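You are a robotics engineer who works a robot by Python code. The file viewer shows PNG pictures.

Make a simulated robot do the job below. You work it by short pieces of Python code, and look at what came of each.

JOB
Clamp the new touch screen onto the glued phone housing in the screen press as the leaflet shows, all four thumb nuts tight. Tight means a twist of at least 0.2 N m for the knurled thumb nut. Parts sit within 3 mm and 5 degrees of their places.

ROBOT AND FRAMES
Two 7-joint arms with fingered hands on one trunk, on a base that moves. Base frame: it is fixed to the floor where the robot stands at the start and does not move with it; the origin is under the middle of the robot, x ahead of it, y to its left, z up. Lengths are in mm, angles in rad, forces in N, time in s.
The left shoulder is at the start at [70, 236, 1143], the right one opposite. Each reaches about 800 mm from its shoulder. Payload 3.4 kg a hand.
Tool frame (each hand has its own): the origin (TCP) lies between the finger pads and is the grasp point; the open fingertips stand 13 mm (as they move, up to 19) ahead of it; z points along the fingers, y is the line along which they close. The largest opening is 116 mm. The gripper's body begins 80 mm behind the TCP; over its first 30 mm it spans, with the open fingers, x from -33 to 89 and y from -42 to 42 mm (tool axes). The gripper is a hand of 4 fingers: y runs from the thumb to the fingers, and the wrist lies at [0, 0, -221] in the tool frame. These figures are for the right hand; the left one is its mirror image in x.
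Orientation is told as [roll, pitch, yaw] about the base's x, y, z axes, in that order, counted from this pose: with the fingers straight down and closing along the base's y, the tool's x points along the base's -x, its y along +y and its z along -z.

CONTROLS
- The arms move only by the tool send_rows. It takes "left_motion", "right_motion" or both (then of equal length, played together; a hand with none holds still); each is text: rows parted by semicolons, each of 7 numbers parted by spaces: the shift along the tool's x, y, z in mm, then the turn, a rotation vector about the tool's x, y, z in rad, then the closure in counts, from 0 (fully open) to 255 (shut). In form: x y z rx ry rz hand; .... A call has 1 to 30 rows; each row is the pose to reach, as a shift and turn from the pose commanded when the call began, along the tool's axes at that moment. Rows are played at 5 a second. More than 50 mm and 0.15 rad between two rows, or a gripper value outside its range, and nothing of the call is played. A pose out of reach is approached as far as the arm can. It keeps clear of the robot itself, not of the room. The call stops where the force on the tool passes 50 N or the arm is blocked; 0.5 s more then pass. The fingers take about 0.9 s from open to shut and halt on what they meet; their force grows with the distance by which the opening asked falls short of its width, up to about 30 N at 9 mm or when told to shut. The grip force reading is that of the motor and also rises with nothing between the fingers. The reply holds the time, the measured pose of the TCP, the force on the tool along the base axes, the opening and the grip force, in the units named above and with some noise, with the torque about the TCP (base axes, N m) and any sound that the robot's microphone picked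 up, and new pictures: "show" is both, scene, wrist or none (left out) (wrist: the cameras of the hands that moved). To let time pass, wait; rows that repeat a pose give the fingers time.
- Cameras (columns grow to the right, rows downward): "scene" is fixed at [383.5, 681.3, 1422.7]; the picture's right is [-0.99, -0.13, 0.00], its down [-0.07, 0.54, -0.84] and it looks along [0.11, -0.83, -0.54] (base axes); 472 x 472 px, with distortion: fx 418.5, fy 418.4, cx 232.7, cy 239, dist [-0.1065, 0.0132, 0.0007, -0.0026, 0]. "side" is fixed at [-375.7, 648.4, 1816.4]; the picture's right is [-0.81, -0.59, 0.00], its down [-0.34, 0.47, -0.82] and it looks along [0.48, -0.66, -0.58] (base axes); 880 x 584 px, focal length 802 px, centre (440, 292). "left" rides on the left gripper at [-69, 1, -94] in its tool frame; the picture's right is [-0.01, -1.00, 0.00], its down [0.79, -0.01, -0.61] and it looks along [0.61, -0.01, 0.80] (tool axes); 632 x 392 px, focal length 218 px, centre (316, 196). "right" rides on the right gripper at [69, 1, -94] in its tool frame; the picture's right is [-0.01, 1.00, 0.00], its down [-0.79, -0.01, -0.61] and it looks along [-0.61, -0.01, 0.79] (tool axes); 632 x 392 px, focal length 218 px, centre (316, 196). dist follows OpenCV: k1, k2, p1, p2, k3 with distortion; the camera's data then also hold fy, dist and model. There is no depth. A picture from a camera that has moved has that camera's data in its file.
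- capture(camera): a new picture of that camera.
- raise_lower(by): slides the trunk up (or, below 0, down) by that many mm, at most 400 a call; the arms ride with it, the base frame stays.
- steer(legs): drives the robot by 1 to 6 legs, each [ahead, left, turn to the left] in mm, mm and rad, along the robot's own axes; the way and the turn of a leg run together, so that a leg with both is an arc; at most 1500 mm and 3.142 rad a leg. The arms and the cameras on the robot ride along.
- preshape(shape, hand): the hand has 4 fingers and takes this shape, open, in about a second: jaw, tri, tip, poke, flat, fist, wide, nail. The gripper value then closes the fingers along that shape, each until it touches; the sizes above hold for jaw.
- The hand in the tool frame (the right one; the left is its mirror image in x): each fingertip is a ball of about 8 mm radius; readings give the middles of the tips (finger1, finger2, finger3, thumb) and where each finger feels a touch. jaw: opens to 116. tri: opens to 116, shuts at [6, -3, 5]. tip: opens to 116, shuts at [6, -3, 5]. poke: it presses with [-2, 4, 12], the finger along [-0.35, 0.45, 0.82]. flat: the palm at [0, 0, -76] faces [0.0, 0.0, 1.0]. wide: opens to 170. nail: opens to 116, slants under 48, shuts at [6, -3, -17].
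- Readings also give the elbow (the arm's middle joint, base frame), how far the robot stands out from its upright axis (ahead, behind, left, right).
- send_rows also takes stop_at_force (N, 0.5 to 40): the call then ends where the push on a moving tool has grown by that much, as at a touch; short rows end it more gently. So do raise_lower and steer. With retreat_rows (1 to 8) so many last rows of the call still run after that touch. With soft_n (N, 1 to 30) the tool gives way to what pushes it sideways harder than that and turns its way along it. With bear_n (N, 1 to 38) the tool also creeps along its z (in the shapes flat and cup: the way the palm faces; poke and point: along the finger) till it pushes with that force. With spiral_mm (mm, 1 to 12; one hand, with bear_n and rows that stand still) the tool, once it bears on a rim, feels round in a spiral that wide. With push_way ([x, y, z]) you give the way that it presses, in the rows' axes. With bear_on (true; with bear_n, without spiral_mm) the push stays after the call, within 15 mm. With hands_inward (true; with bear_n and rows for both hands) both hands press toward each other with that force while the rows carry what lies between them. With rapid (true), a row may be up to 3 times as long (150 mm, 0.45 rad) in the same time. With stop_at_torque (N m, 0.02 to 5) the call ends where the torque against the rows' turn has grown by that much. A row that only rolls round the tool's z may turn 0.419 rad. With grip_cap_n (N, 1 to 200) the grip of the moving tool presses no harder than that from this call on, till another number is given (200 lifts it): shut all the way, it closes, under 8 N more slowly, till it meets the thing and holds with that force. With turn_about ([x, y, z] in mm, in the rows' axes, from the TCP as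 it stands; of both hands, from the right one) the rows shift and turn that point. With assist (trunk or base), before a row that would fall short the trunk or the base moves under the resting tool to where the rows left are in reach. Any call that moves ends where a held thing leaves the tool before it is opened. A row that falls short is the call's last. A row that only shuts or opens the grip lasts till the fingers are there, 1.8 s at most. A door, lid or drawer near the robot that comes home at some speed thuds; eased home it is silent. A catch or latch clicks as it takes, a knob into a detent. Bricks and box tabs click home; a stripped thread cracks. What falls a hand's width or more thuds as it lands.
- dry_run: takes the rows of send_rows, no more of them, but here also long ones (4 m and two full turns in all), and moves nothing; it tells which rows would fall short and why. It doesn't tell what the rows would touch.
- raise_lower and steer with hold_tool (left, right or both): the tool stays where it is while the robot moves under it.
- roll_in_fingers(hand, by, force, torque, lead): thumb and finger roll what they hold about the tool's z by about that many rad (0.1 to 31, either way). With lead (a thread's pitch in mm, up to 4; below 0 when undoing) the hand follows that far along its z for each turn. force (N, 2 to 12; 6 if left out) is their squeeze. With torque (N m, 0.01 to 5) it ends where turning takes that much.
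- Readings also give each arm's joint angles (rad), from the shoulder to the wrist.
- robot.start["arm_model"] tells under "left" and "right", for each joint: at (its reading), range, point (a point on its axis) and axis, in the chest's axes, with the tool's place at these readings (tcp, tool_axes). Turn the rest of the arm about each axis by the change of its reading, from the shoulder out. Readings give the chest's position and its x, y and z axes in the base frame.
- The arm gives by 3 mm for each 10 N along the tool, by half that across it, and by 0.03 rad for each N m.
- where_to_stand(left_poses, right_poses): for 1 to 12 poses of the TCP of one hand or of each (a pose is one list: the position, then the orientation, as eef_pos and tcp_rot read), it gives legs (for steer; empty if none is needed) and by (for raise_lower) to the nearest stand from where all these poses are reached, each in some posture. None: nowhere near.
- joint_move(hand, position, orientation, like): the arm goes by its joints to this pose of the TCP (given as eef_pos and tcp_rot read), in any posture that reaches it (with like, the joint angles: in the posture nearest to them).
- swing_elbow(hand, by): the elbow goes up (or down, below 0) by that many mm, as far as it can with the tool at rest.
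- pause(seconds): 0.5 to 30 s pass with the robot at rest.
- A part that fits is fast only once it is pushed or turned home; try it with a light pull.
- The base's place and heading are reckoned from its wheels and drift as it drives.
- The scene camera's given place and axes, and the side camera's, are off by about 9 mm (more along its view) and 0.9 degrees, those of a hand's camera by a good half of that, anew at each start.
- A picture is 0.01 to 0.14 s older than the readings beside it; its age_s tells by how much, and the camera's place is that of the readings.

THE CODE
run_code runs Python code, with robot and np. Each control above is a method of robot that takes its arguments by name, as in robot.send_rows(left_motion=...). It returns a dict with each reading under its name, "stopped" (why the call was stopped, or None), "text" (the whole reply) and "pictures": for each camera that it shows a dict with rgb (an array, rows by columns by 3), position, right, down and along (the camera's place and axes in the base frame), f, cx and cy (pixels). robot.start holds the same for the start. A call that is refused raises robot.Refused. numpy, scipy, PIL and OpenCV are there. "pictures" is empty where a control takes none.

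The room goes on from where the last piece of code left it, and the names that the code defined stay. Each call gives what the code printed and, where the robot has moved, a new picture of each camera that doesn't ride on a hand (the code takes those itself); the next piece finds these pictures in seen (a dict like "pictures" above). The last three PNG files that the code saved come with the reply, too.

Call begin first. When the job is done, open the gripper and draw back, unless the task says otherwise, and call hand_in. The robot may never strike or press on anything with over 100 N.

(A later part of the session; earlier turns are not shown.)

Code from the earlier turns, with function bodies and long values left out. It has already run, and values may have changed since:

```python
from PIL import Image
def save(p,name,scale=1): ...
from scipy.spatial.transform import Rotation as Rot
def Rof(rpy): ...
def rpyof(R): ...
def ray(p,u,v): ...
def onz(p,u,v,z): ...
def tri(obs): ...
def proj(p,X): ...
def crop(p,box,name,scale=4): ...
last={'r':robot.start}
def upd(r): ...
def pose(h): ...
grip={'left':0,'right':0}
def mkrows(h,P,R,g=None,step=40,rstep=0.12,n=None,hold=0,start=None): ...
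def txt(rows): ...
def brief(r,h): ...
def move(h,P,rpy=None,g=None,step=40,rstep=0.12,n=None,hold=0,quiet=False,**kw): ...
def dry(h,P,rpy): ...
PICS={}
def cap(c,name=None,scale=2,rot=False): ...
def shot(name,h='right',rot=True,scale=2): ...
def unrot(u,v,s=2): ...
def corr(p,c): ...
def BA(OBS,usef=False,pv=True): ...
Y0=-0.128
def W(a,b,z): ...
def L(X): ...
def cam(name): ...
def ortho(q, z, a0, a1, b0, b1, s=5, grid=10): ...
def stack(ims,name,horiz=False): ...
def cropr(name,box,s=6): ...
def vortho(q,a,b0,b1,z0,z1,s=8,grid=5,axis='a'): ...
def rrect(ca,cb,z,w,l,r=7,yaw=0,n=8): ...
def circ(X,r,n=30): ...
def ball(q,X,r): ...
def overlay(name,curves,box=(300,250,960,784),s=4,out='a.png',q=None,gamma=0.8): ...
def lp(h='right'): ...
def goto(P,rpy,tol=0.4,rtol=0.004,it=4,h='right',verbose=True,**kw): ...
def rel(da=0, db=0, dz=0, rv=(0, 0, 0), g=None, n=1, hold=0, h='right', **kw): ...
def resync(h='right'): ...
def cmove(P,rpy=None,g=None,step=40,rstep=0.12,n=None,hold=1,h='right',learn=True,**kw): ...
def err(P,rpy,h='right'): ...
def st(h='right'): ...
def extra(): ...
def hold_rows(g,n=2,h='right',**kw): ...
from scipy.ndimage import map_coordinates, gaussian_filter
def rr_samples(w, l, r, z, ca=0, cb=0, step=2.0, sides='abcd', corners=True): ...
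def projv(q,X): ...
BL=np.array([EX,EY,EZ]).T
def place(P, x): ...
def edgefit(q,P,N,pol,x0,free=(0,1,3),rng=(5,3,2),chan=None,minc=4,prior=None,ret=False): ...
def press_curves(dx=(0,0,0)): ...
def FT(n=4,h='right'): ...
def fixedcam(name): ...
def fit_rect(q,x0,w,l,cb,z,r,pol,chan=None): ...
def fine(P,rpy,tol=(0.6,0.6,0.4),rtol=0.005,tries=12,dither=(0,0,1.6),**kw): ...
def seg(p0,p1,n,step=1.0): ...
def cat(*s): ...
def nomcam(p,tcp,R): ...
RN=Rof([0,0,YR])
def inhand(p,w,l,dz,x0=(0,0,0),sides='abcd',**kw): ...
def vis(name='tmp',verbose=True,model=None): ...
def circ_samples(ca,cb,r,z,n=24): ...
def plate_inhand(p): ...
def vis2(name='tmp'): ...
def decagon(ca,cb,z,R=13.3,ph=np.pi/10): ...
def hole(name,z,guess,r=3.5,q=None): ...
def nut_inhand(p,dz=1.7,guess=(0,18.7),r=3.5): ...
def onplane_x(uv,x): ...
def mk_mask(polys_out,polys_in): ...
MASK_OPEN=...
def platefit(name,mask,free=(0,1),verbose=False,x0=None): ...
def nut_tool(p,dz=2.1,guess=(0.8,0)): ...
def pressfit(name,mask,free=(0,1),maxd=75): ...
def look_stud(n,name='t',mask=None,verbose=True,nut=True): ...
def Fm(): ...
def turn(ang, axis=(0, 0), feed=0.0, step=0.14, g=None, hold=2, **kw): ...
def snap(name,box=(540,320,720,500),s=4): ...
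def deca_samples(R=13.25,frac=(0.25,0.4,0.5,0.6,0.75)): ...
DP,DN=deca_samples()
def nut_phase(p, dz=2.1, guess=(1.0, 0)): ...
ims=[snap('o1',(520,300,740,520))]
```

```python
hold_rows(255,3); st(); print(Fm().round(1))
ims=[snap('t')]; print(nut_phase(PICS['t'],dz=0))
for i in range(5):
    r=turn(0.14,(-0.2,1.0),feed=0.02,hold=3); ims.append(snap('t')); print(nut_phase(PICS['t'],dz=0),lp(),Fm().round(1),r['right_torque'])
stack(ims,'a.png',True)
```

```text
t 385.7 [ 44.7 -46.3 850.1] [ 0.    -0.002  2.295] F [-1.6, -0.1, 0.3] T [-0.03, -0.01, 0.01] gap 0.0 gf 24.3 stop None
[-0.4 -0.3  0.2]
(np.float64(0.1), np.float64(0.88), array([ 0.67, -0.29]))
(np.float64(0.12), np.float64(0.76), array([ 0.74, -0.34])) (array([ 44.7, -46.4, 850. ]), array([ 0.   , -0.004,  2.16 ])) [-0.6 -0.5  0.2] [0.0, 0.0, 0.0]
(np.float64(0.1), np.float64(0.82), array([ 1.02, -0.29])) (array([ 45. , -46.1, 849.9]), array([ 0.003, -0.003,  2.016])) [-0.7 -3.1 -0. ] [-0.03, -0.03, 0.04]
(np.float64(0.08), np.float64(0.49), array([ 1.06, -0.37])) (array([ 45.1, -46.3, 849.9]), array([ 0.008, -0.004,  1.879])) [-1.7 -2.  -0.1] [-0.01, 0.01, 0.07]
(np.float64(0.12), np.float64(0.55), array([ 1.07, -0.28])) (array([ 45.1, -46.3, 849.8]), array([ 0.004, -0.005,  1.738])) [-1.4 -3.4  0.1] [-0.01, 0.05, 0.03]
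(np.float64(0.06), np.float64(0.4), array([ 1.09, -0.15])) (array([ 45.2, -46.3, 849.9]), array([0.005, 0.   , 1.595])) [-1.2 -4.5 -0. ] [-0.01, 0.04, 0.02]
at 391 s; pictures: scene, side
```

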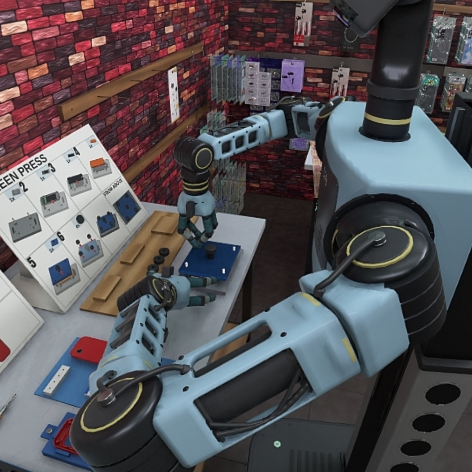

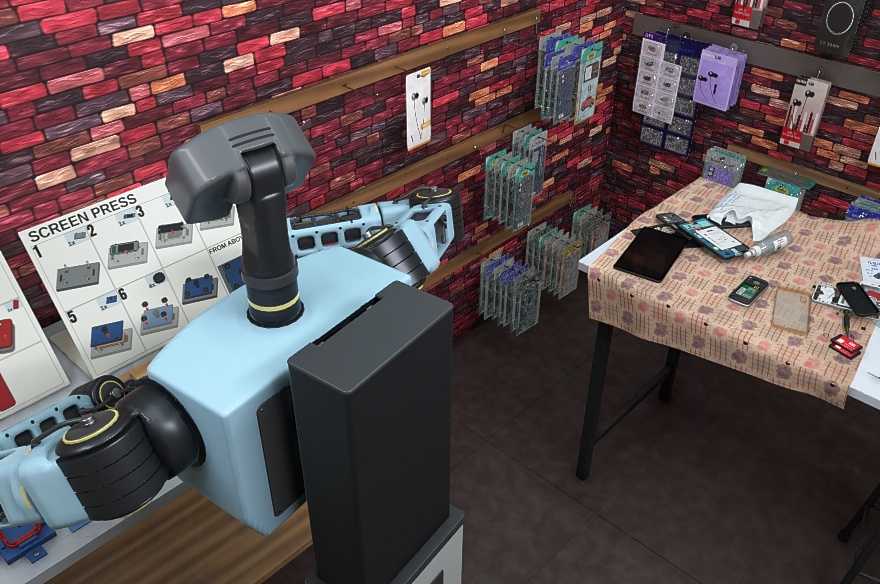

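```python
def psi():
    r=last['r']; p=rpyof(pose('right')[1])[2]-Y0; est=-0.56-r['right_joint angles'][6]
    return p+2*np.pi*round((est-p)/(2*np.pi))
def turn2(ang,axis,shift=(0,0,0),step=0.14,hold=2,**kw):
    n=max(1,int(np.ceil(abs(ang)/step))); c=np.array([axis[0],axis[1],0.]); rows=[]; s=pose('right')[1].T@(BL@np.array(shift,float))
    for k in range(1,n+1):
        a=ang*k/n; d=c-Rot.from_rotvec([0,0,a]).apply(c)+s*min(1,2*k/n)
        rows.append([d[0],d[1],d[2],0,0,a,grip['right']])
    rows+=[rows[-1]]*hold
    return upd(robot.send_rows(right_motion=txt(rows),**kw))
def limits():
    import re
    m=re.search(r"right joints allow a turn about the tool's z of: \[(.*?), (.*?)\]",last['r']['text']); return float(m.group(1)),float(m.group(2))
AX=(-0.2,0.9)
def stroke(seg=0.98,tq=0.09,fz=0.5,verbose=True,pitch=1.0):
    tot=0
    while True:
        room=2.85-last['r']['right_joint angles'][6]
        if room<0.2: return tot,False
        a=min(seg,room); F=Fm(); p0=psi()
        r=turn2(a,AX,(0.11*F[0],0.11*F[1],0.15*(F[2]-fz)-pitch*a/2/np.pi),stop_at_torque=tq); tot+=p0-psi()
        if verbose:
            snap('t'); print('  psi %.2f'%psi(),lp()[0],Fm().round(1),r['right_torque'],nut_phase(PICS['t'],dz=0),r['stopped'])
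        if r['stopped']: return tot,True
def rewind(to=-2.85,g=212):
    hold_rows(g,1)
    a=to-last['r']['right_joint angles'][6]; n=int(np.ceil(abs(a)/2.8))
    for i in range(n): turn2(a/n,AX,step=0.147,hold=0 if i<n-1 else 1)
print(stroke())
rewind(); snap('o'); print('open',lp(),nut_phase(PICS['o'],dz=0))
hold_rows(255,3); 
print(stroke())
p=shot('l8','left')
stack([cropr('l7',(570,360,750,480),8),cropr('l8',(570,360,750,480),8)],'b.png',True)
```

```text
psi 0.62 [ 44.4 -45.4 848.8] [ 0.7 -0.3  0.3] [0.02, 0.01, 0.04] (np.float64(0.1), np.float64(0.51), array([ 1.02, -0.02])) None
  psi -0.37 [ 43.9 -45.6 848.4] [ 0.1 -0.7  0.3] [0.01, 0.0, 0.03] (np.float64(0.2), np.float64(0.77), array([ 0.42, -0.14])) None
  psi -1.35 [ 43.4 -44.6 848.2] [ 1.8 -3.2 -0.4] [-0.08, 0.02, 0.05] (np.float64(0.16), np.float64(0.55), array([ 0.43, -0.14])) None
  psi -2.32 [ 43.2 -46.  848.7] [ 1.1 -2.8  0. ] [-0.07, 0.0, 0.03] (np.float64(0.12), np.float64(0.7), array([ 1.01, -0.23])) None
  psi -3.30 [ 43.5 -44.5 849.4] [-2.6 -1.2  0.5] [-0.02, 0.05, 0.05] (np.float64(0.16), np.float64(0.35), array([ 0.92, -0.14])) None
(np.float64(4.899185307179586), False)
open (array([ 44.6, -45.7, 850.5]), array([ 0.006, -0.006,  2.263])) (np.float64(0.12), np.float64(0.57), array([1.28, 0.02]))
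  psi 1.28 [ 45.2 -45.8 848.9] [ 0.6 -1.4  2.2] [0.04, -0.02, 0.05] (np.float64(0.26), np.float64(1.09), array([0.96, 0.27])) None
  psi 0.31 [ 45.2 -45.9 849.8] [ 0.  -0.4  0.5] [0.0, 0.0, 0.01] (np.float64(0.3), np.float64(1.37), array([1.08, 0.78])) None
  psi -0.67 [ 43.3 -46.  849.5] [ 0.3 -0.4  2.3] [0.02, 0.02, 0.03] (np.float64(0.26), np.float64(1.12), array([0.82, 0.65])) None
  psi -1.66 [ 42.8 -44.  850.3] [ 1.2 -3.1  3.2] [-0.07, -0.03, 0.0] (np.float64(0.3), np.float64(0.83), array([0.52, 0.71])) None
  psi -2.63 [ 43.2 -43.6 850. ] [-1.  -0.6  1.9] [-0.1, 0.06, 0.05] (np.float64(0.42), np.float64(1.03), array([0.58, 0.55])) None
  psi -3.43 [ 44.  -45.7 850.9] [-2.1 -1.2  1.6] [-0.04, 0.1, 0.04] (np.float64(0.46), np.float64(1.17), array([0.89, 0.73])) None
(np.float64(5.6961853071795865), False)
at 426 s; pictures: scene, side, l8.png, b.png
```

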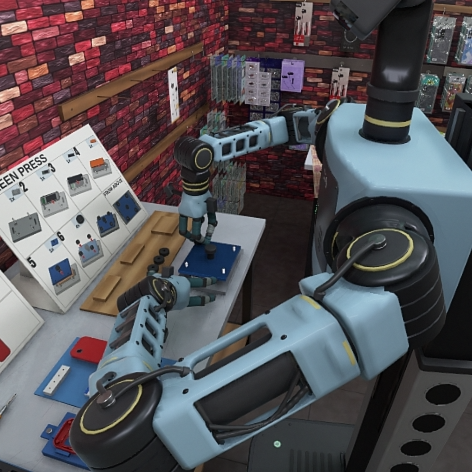

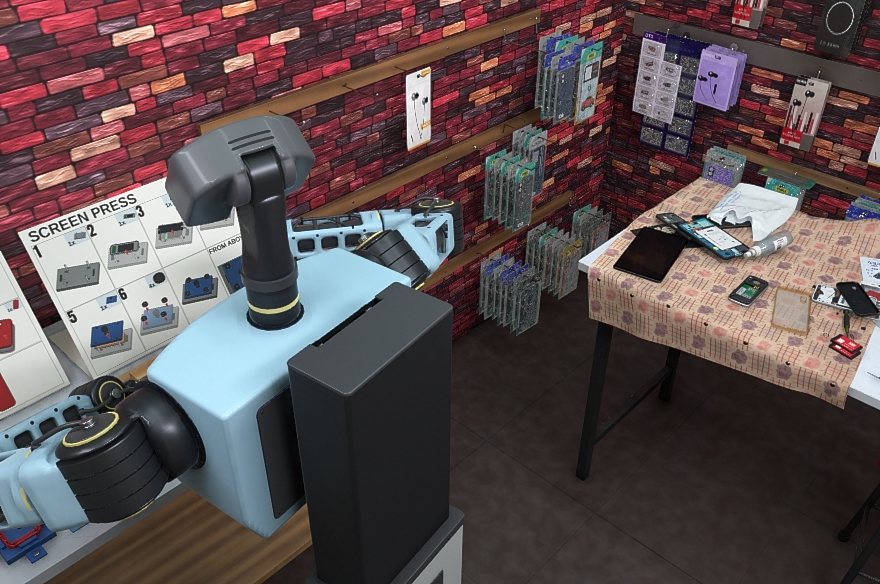

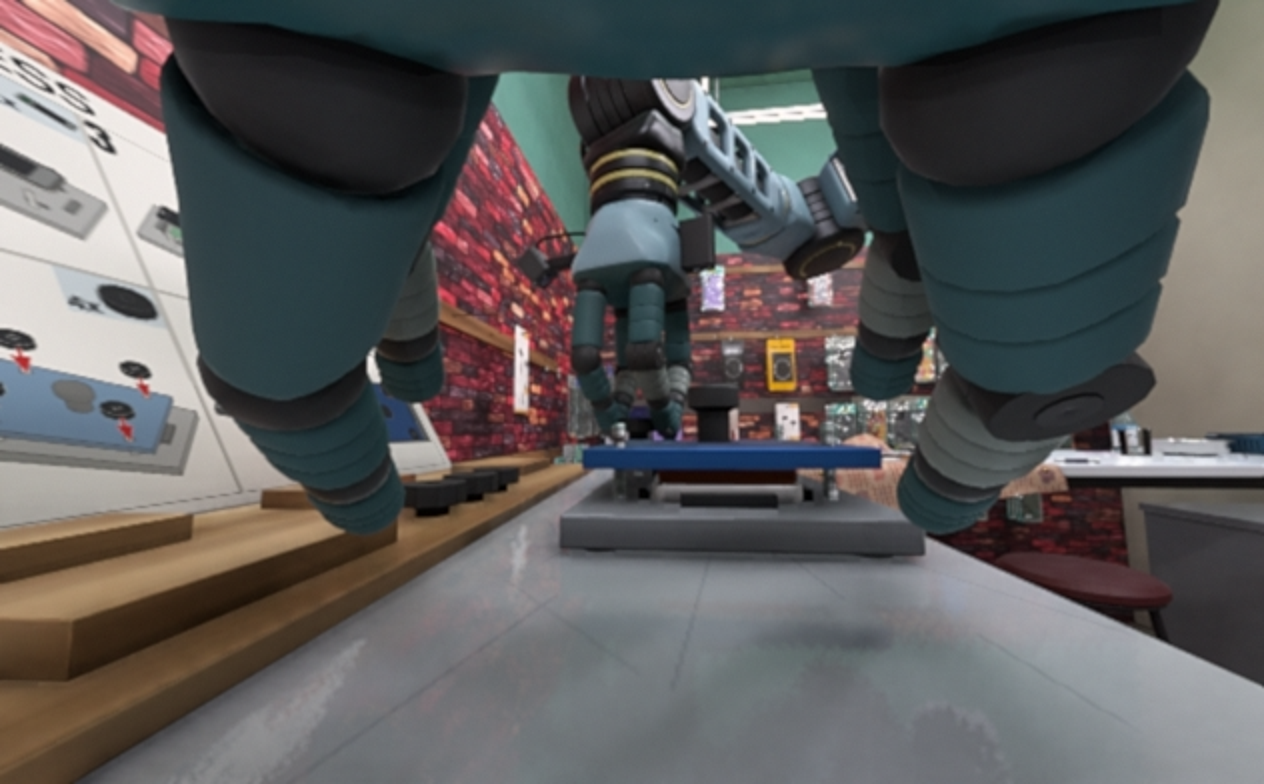

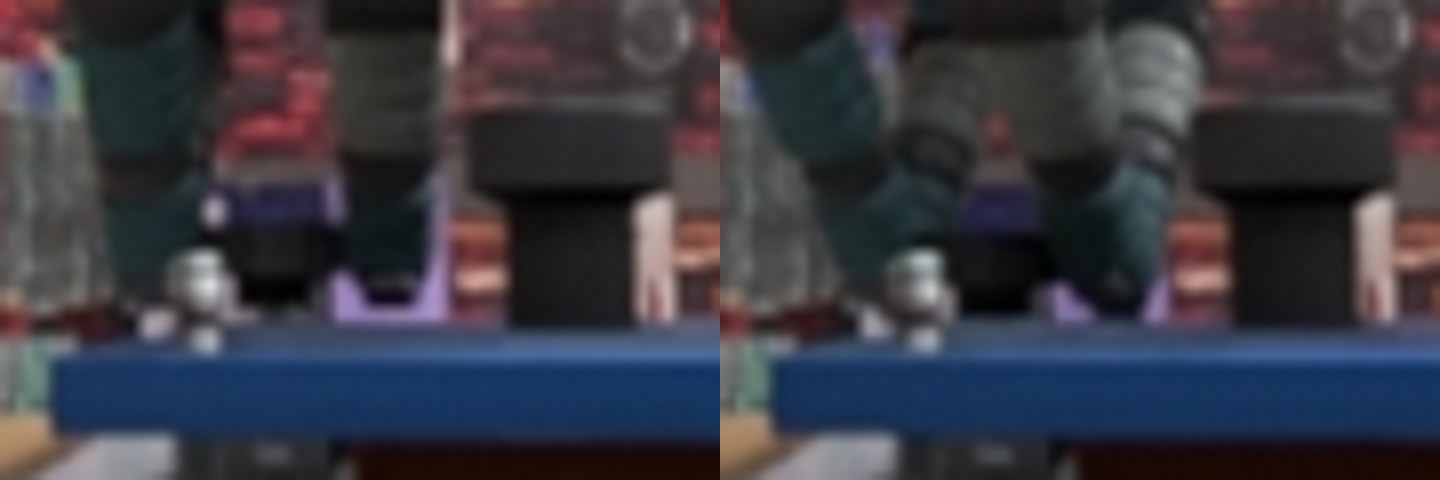

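```python
def recentre(want_dz=1.0,verbose=True):
    # with fingers open: put the nut's hole on the wanted spot of the picture; x error is read as height after the press fix
    snap('o'); ph,_,c=nut_phase(PICS['o'],dz=0)
    if verbose: print('open',lp(),'hole y,x',c,'phase',ph,'F',Fm().round(1))
    return c
for k in range(4):
    rewind(); c=recentre()
    hold_rows(255,3)
    tot,stp=stroke(pitch=0.7,fz=0.0); print(tot,stp)
    if stp: break
p=shot('l9','left')
stack([cropr('l8',(570,360,750,480),8),cropr('l9',(570,360,750,480),8)],'b.png',True)
```

```text
open (array([ 45.1, -45.5, 850.6]), array([ 0.004, -0.006,  2.27 ])) hole y,x [1.41 0.68] phase 0.22 F [-0.2  0.2  0.2]
  psi 1.29 [ 44.4 -44.8 849.9] [2.5 2.9 1. ] [0.06, -0.01, 0.06] (np.float64(0.32), np.float64(1.25), array([1.38, 1.32])) None
  psi 0.31 [ 44.9 -47.2 849.2] [-0.3 -0.8  0.2] [-0.03, -0.03, 0.01] (np.float64(0.26), np.float64(1.25), array([1.56, 2.03])) None
  psi -0.67 [ 43.5 -46.4 848.1] [-0.2 -1.2  0.5] [0.05, -0.01, -0.01] (np.float64(0.3), np.float64(1.39), array([1.29, 1.8 ])) None
  psi -1.48 [ 46.8 -46.2 850.2] [ 4.1  0.6 -0.1] [0.02, -0.07, 0.08] (np.float64(0.58), np.float64(0.36), array([0.91, 1.13])) stopped in row 7 (right hand): the torque grew by the amount asked; the commanded pose is now the measured one
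3.7489999999999997 True
at 448 s; pictures: scene, side, l9.png, b.png
```

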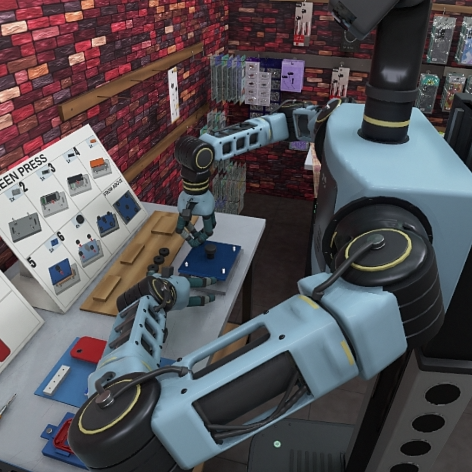

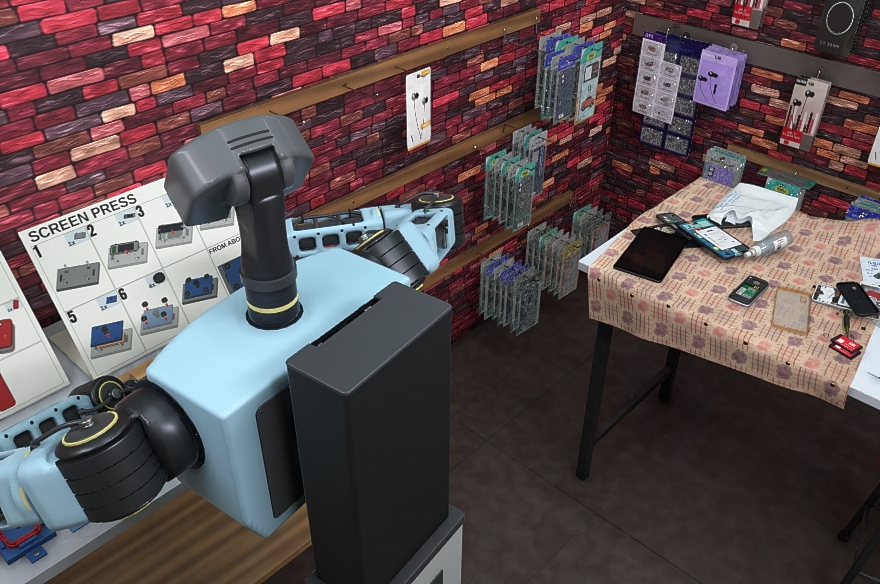

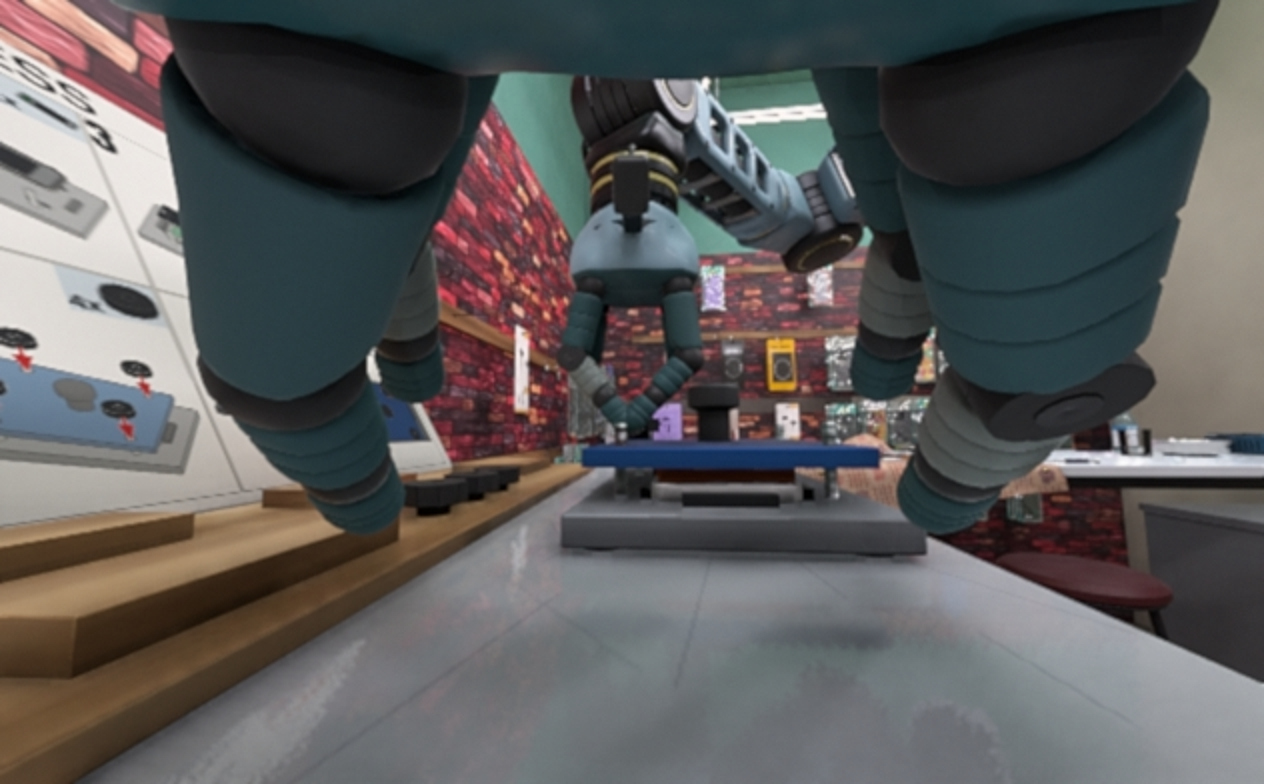

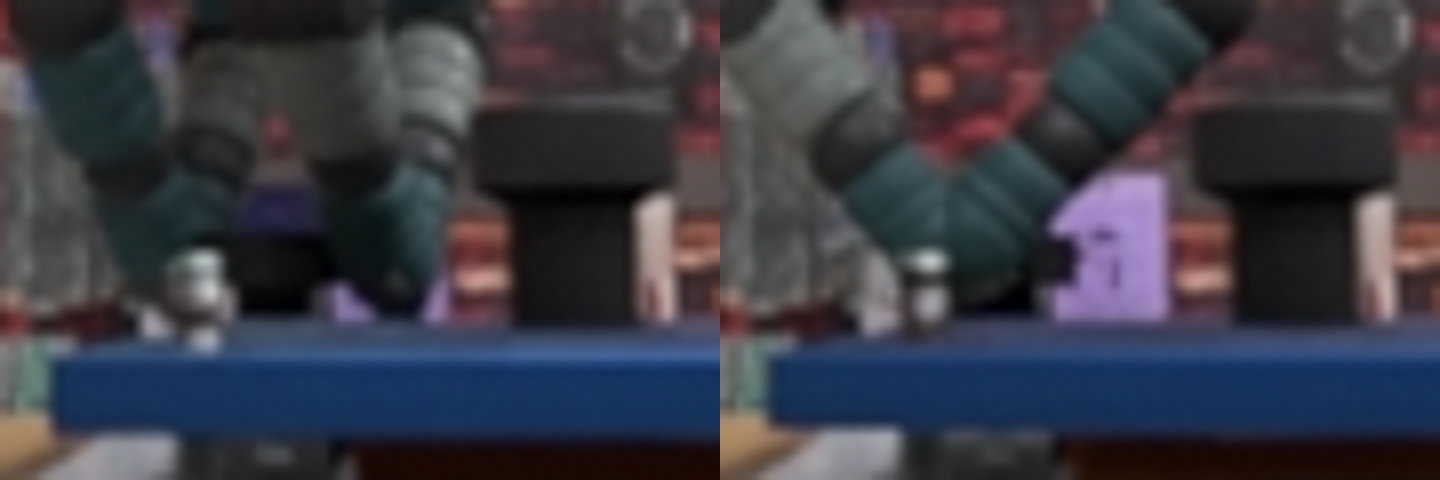

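```python
rewind(); c=recentre()
print(pressfit('o',MASK_OPEN,free=(0,1,3),maxd=130))
turn2(2.3,AX,step=0.145,hold=1); st()
p=shot('l10','left')
stack([cropr('l9',(570,360,750,480),8),cropr('l10',(570,360,750,480),8)],'b.png',True)
snap('o2',(400,200,860,620),4).save('a.png')
```

```text
open (array([ 47.3, -45.9, 850. ]), array([-0.006, -0.002,  2.278])) hole y,x [ 2.08 -0.84] phase 0.58 F [-0.1 -0.7  0.9]
(array([  1.21815389,  -0.04408607, 810.7       ,  -0.01262213,   0.        ,   0.        ]), (48, 53, 0.18))
t 459.4 [ 47.2 -47.  849.4] [-0.001 -0.005 -0.024] F [0.3, -0.3, 1.2] T [0.02, 0.01, 0.01] gap 20.2 gf 0.1 stop None
at 460 s; pictures: scene, side, l10.png, b.png, a.png
```

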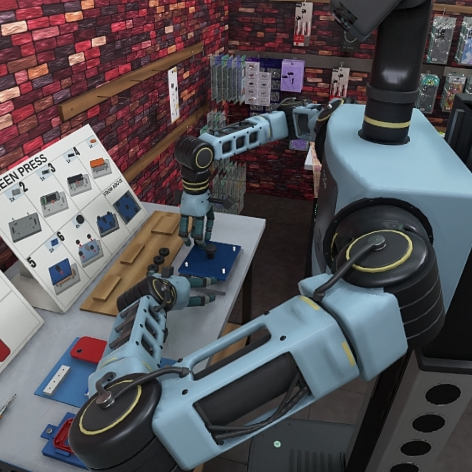

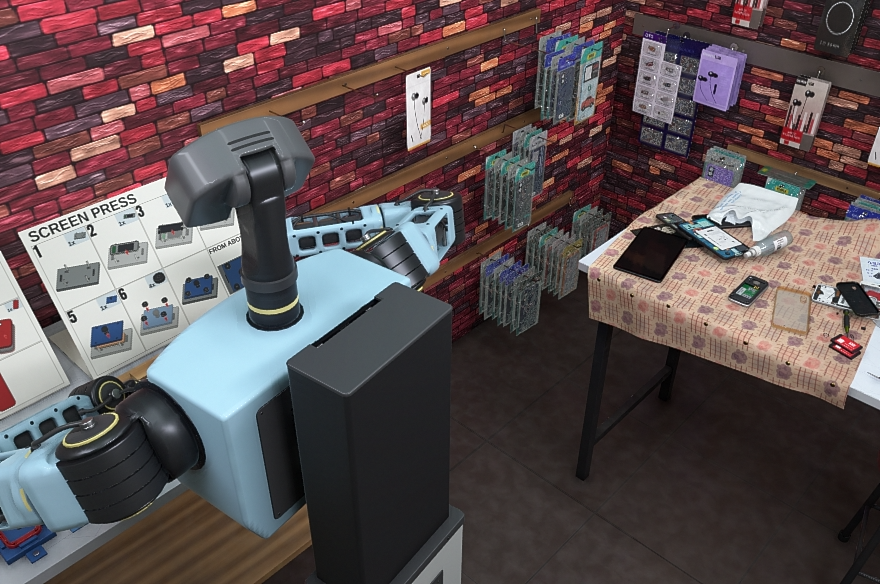

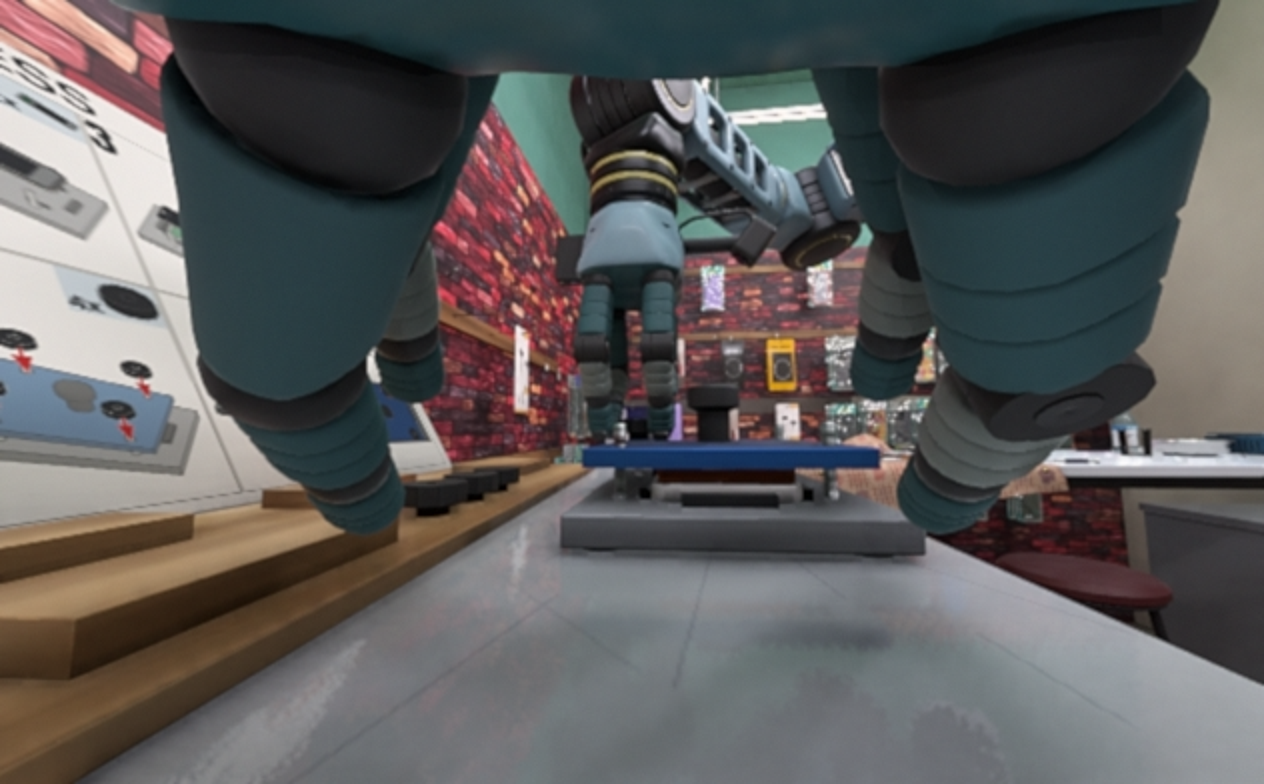

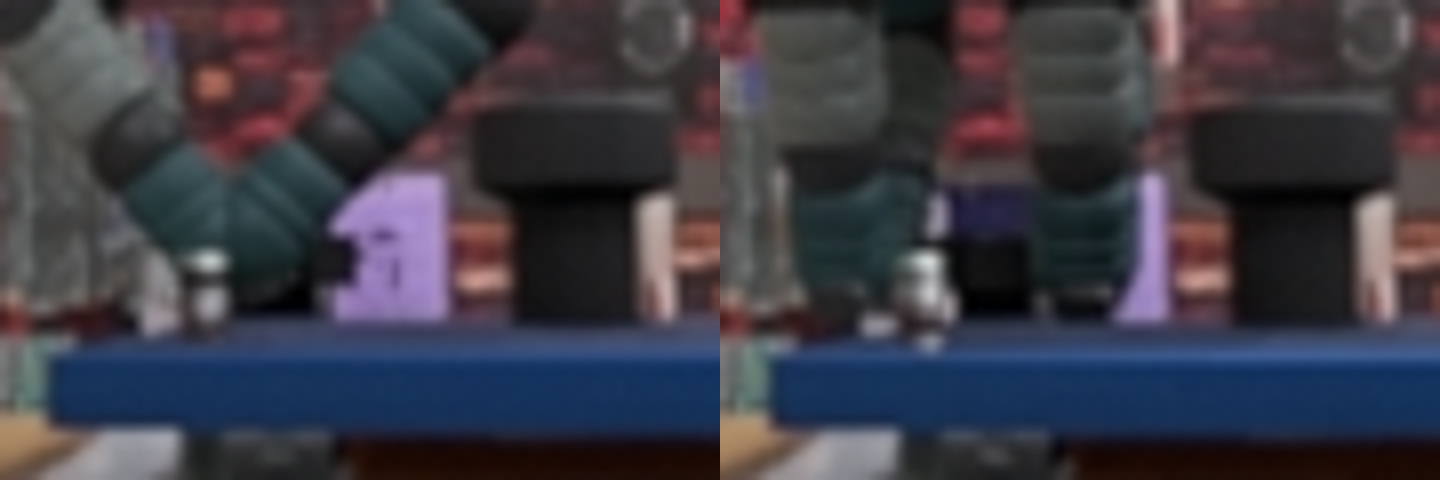

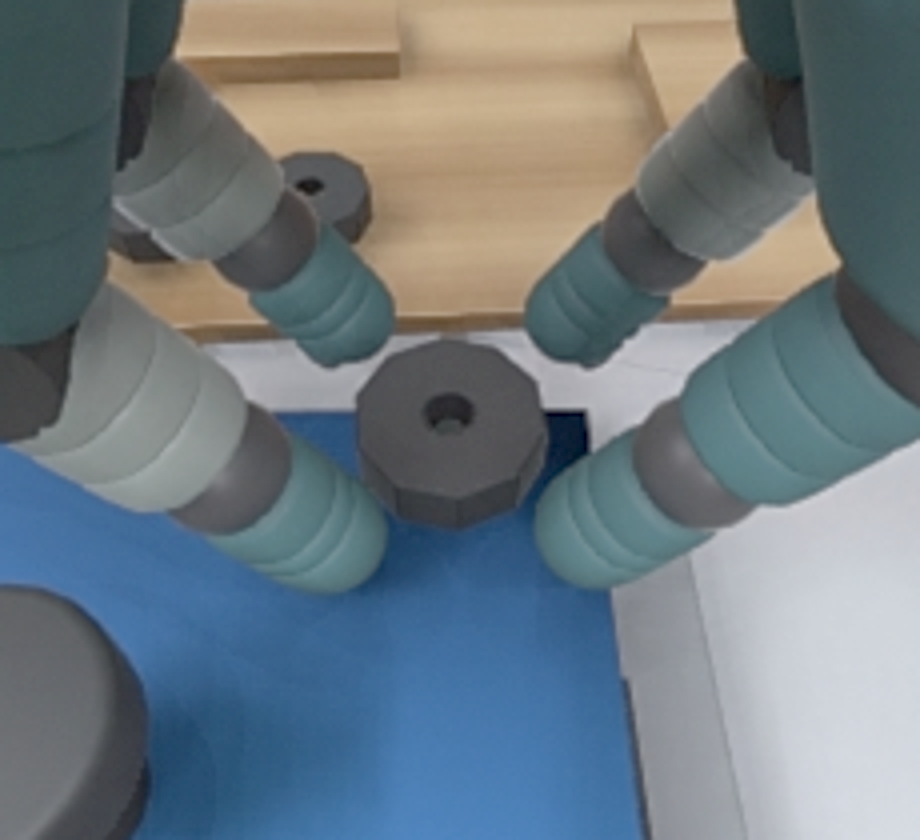

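```python
extra()
def hole_tool(name,dz=0):
    p=PICS[name]; q=nomcam(p,W(0,0,900),RN); P,N=circ_samples(0,0,3.5,0,32); best=None
    # coarse search for the dark hole
    img=gaussian_filter(p['rgb'].astype(float).mean(2),0.7); sc=[]
    G=[(y,x) for y in np.arange(-6,6.1,1) for x in np.arange(-7,8.1,1)]
    Pi,_=circ_samples(0,0,2.2,0,16); Po,_=circ_samples(0,0,5.2,0,16)
    for y,x in G:
        a=projv(q,place(Pi,[y,x,900-dz,0,0,0])); b=projv(q,place(Po,[y,x,900-dz,0,0,0]))
        sc.append(np.median(map_coordinates(img,[b[:,1]-.5,b[:,0]-.5],order=1))/ (5+np.median(map_coordinates(img,[a[:,1]-.5,a[:,0]-.5],order=1))))
    g=G[int(np.argmax(sc))]
    c,s=nut_inhand(p,dz,g); return np.array([c[1],c[0]]),s
def solve_axis(obs):
    # obs: (psi, hole tool xy at dz=0); returns offset of the nut from the turning axis (a,b) and TCP height over the nut top
    A=[];b=[]
    for ps,h in obs:
        ex=-np.array([np.cos(ps),np.sin(ps)]); ey=np.array([-np.sin(ps),np.cos(ps)])
        A+=[[ex[0],ex[1],0.72],[ey[0],ey[1],0]]; b+=[h[0]-AX[0],h[1]-AX[1]]
    x=np.linalg.lstsq(np.array(A),np.array(b),rcond=None)[0]; return x,np.abs(np.array(A)@x-b).max()
def rewind(to=-2.85,g=212,want=1.8,zmin=None):
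    hold_rows(g,1); obs=[]
    def ob(): snap('o'); obs.append((psi(),hole_tool('o')[0]))
    ob(); a=to-last['r']['right_joint angles'][6]; n=max(2,int(np.ceil(abs(a)/2.0)))
    for i in range(n): turn2(a/n,AX,step=0.147,hold=1); ob()
    x,res=solve_axis(obs); print('rewind: offset',x.round(2),'res %.2f'%res,lp()[0],Fm().round(1))
    # last picture, with the solved height, gives the present offset
    ps,h=obs[-1]; ex=-np.array([np.cos(ps),np.sin(ps)]); ey=np.array([-np.sin(ps),np.cos(ps)])
    d=0.5*x[:2]+0.5*((h[0]-AX[0]-0.72*x[2])*ex+(h[1]-AX[1])*ey)
    rel(d[0],d[1],want-x[2],hold=1); return x
rel(-2,0,1.0,hold=1)
rewind(want=2.0)
hold_rows(255,3); print(Fm().round(1))
print(stroke(pitch=0.5,fz=0.0,tq=0.11))
p=shot('l11','left')
stack([cropr('l10',(570,360,750,480),8),cropr('l11',(570,360,750,480),8)],'b.png',True)
```

```text
| right_mean force: [-0.14, 0.01, 0.36]
   | right_fingertips: [[19.2, 18.3, 5.4], [-19.5, 18.3, 3.7], [-19.1, -17.6, 6.2], [17.6, -17.6, 3.3]]
   | right_touch: [[22.0, 19.0, 14.1], -, -, -]
rewind: offset [-1.27  0.84  3.37] res 0.79 [ 45.6 -46.  850.1] [-0.3 -0.3  1.1]
[ 0.5 -0.   2.2]
  psi 1.30 [ 43.8 -46.3 849.7] [ 0.7 -0.7  0.3] [0.01, -0.01, 0.03] (np.float64(0.22), np.float64(0.72), array([0.9 , 1.12])) None
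  psi 0.33 [ 44.2 -46.1 848.6] [ 0.5 -0.8  0.5] [-0.02, 0.03, 0.01] (np.float64(0.24), np.float64(1.07), array([0.79, 1.7 ])) None
  psi -0.66 [ 43.4 -46.9 849.3] [ 1.5 -3.2 -0.1] [-0.04, -0.01, 0.04] (np.float64(0.3), np.float64(1.28), array([0.96, 1.4 ])) None
  psi -1.64 [ 42.8 -45.9 849.3] [ 0.6 -1.7  0.1] [-0.03, 0.01, 0.05] (np.float64(0.38), np.float64(0.74), array([ 0.95, -0.83])) None
  psi -2.62 [ 42.9 -45.1 849.2] [-0.6 -1.7 -0.1] [-0.03, 0.04, 0.06] (np.float64(0.26), np.float64(1.08), array([1.12, 1.86])) None
  psi -3.42 [ 43.4 -45.2 848.2] [ 1.7 -0.6 -0.1] [0.01, 0.06, 0.06] (np.float64(0.3), np.float64(1.15), array([1.11, 1.87])) None
(np.float64(5.6961853071795865), False)
at 480 s; pictures: scene, side, l11.png, b.png
```

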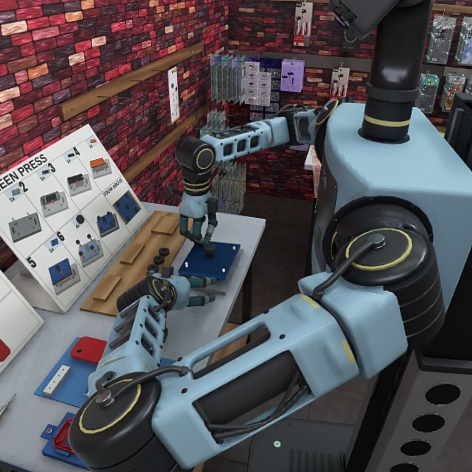

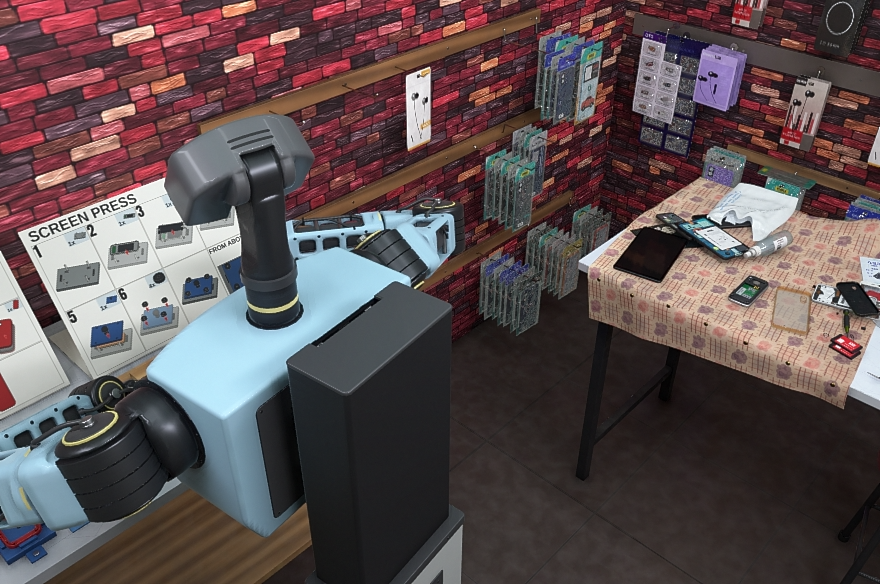

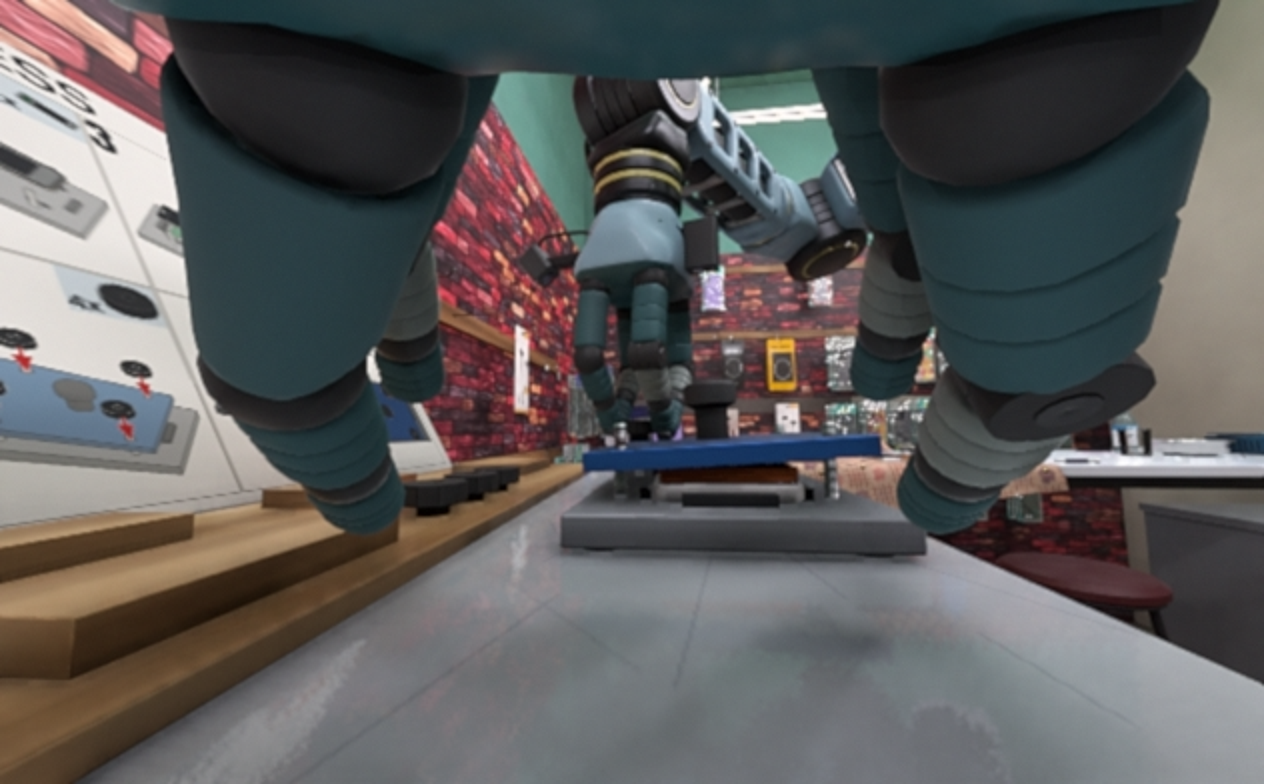

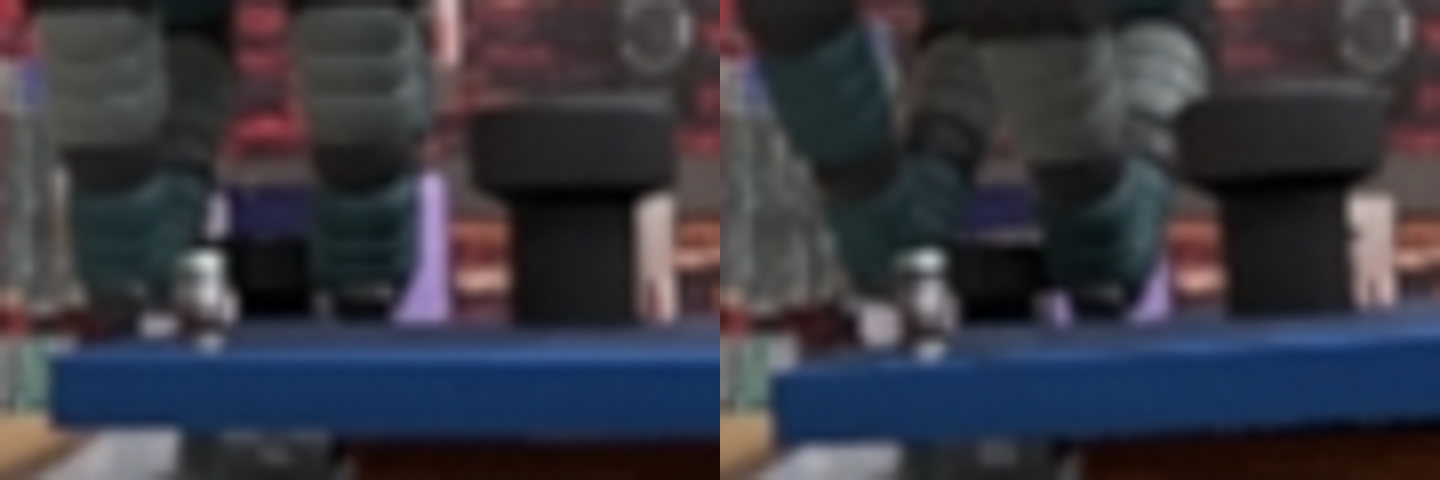

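```python
import inspect, types
names=[k for k,v in globals().items() if isinstance(v,types.FunctionType)]
print(names)
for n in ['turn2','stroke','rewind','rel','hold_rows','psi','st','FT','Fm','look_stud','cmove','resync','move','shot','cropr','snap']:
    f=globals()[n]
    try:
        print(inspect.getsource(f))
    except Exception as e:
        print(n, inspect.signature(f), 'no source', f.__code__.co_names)
```

```text
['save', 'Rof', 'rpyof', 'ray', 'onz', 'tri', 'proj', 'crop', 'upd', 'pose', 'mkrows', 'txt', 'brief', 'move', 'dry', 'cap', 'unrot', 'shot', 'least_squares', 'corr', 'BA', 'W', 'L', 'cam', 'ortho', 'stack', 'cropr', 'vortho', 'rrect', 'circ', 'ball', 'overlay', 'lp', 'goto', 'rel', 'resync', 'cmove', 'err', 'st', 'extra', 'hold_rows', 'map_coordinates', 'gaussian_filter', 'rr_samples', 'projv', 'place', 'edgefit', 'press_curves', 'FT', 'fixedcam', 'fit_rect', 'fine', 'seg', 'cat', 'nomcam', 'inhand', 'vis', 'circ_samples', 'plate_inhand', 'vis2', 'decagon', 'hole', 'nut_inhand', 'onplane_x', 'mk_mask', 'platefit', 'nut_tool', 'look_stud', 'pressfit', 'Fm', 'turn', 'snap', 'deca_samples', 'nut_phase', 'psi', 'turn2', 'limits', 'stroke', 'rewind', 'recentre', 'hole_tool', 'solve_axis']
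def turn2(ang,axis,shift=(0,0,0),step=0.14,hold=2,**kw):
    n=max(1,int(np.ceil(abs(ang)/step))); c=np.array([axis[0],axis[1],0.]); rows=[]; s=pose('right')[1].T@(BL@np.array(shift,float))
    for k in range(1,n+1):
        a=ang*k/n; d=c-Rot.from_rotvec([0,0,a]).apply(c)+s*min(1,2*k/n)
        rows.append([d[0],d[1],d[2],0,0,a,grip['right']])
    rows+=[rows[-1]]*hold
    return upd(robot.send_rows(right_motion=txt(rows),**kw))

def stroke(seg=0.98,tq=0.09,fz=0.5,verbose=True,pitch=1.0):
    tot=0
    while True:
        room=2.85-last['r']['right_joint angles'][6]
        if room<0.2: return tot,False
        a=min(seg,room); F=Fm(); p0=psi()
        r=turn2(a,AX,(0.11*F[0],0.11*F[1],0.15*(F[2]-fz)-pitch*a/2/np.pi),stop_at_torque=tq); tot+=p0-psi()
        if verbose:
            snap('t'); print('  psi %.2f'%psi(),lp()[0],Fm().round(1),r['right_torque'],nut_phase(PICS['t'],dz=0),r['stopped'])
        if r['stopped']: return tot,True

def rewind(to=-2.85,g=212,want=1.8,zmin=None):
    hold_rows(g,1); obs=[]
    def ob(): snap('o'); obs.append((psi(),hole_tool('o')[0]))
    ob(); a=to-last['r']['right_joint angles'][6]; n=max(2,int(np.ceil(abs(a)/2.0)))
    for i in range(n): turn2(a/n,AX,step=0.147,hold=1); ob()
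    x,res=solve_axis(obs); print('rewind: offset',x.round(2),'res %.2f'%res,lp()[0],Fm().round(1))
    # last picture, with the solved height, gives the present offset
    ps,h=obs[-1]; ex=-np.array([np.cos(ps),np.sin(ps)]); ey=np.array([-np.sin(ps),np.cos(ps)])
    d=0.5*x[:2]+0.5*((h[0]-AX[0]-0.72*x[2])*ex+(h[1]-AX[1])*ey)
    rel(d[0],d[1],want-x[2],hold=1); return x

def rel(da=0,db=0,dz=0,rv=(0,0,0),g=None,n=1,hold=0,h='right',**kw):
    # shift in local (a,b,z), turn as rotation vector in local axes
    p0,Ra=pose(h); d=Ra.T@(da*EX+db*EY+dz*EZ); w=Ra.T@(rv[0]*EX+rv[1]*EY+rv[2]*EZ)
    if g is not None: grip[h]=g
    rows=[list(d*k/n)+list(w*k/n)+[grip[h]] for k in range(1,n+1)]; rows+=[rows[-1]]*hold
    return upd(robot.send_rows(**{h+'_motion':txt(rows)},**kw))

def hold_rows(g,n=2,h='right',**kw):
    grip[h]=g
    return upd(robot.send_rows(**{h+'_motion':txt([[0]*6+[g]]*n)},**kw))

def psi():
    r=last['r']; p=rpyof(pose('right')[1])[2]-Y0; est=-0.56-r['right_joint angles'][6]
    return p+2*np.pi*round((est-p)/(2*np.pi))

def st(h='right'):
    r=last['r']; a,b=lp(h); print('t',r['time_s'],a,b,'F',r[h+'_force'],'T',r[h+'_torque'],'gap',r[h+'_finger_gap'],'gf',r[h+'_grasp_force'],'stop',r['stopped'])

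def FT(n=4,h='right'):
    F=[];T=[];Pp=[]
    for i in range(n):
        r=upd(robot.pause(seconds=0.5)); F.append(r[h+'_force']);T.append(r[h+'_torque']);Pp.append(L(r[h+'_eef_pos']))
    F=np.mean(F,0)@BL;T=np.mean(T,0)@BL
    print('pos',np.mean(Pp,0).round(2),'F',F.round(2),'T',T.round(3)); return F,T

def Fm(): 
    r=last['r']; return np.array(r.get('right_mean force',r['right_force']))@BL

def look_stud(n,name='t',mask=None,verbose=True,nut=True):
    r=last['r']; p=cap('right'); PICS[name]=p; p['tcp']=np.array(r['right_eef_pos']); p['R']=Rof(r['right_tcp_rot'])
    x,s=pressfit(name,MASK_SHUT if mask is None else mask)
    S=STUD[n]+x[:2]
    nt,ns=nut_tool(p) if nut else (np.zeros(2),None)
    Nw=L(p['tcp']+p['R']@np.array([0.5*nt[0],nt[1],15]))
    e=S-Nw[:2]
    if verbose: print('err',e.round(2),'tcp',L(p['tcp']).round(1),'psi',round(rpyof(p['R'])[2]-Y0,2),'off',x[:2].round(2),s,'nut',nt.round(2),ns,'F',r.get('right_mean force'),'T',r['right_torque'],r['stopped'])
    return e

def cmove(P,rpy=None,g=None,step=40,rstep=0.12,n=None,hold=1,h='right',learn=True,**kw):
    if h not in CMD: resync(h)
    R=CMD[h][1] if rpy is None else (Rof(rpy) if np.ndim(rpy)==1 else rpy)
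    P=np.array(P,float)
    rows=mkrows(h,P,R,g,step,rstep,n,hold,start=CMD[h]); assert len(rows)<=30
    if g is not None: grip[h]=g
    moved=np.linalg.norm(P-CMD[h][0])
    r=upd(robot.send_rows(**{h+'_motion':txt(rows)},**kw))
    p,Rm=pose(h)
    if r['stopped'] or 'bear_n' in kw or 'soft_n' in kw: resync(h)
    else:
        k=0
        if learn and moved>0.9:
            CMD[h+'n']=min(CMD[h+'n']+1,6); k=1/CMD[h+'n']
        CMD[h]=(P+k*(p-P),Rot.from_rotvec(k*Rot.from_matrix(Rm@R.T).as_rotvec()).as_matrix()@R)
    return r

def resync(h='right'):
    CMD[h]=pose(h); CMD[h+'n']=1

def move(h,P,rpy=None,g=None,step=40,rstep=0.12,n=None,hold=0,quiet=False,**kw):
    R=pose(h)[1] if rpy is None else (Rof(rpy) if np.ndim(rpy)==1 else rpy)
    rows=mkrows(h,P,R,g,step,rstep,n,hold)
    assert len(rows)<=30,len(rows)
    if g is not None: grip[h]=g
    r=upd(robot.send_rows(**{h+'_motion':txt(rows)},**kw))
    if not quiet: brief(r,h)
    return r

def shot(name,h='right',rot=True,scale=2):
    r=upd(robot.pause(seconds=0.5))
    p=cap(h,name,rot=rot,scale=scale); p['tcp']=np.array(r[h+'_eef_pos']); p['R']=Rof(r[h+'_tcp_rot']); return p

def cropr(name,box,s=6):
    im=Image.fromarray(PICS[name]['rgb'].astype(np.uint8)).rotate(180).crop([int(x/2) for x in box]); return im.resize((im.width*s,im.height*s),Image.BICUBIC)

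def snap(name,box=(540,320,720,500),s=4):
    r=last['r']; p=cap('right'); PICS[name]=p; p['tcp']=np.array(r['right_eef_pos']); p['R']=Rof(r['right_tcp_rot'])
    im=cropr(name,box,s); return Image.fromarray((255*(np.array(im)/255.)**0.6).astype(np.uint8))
at 480 s; pictures: none, as the robot has not moved
```

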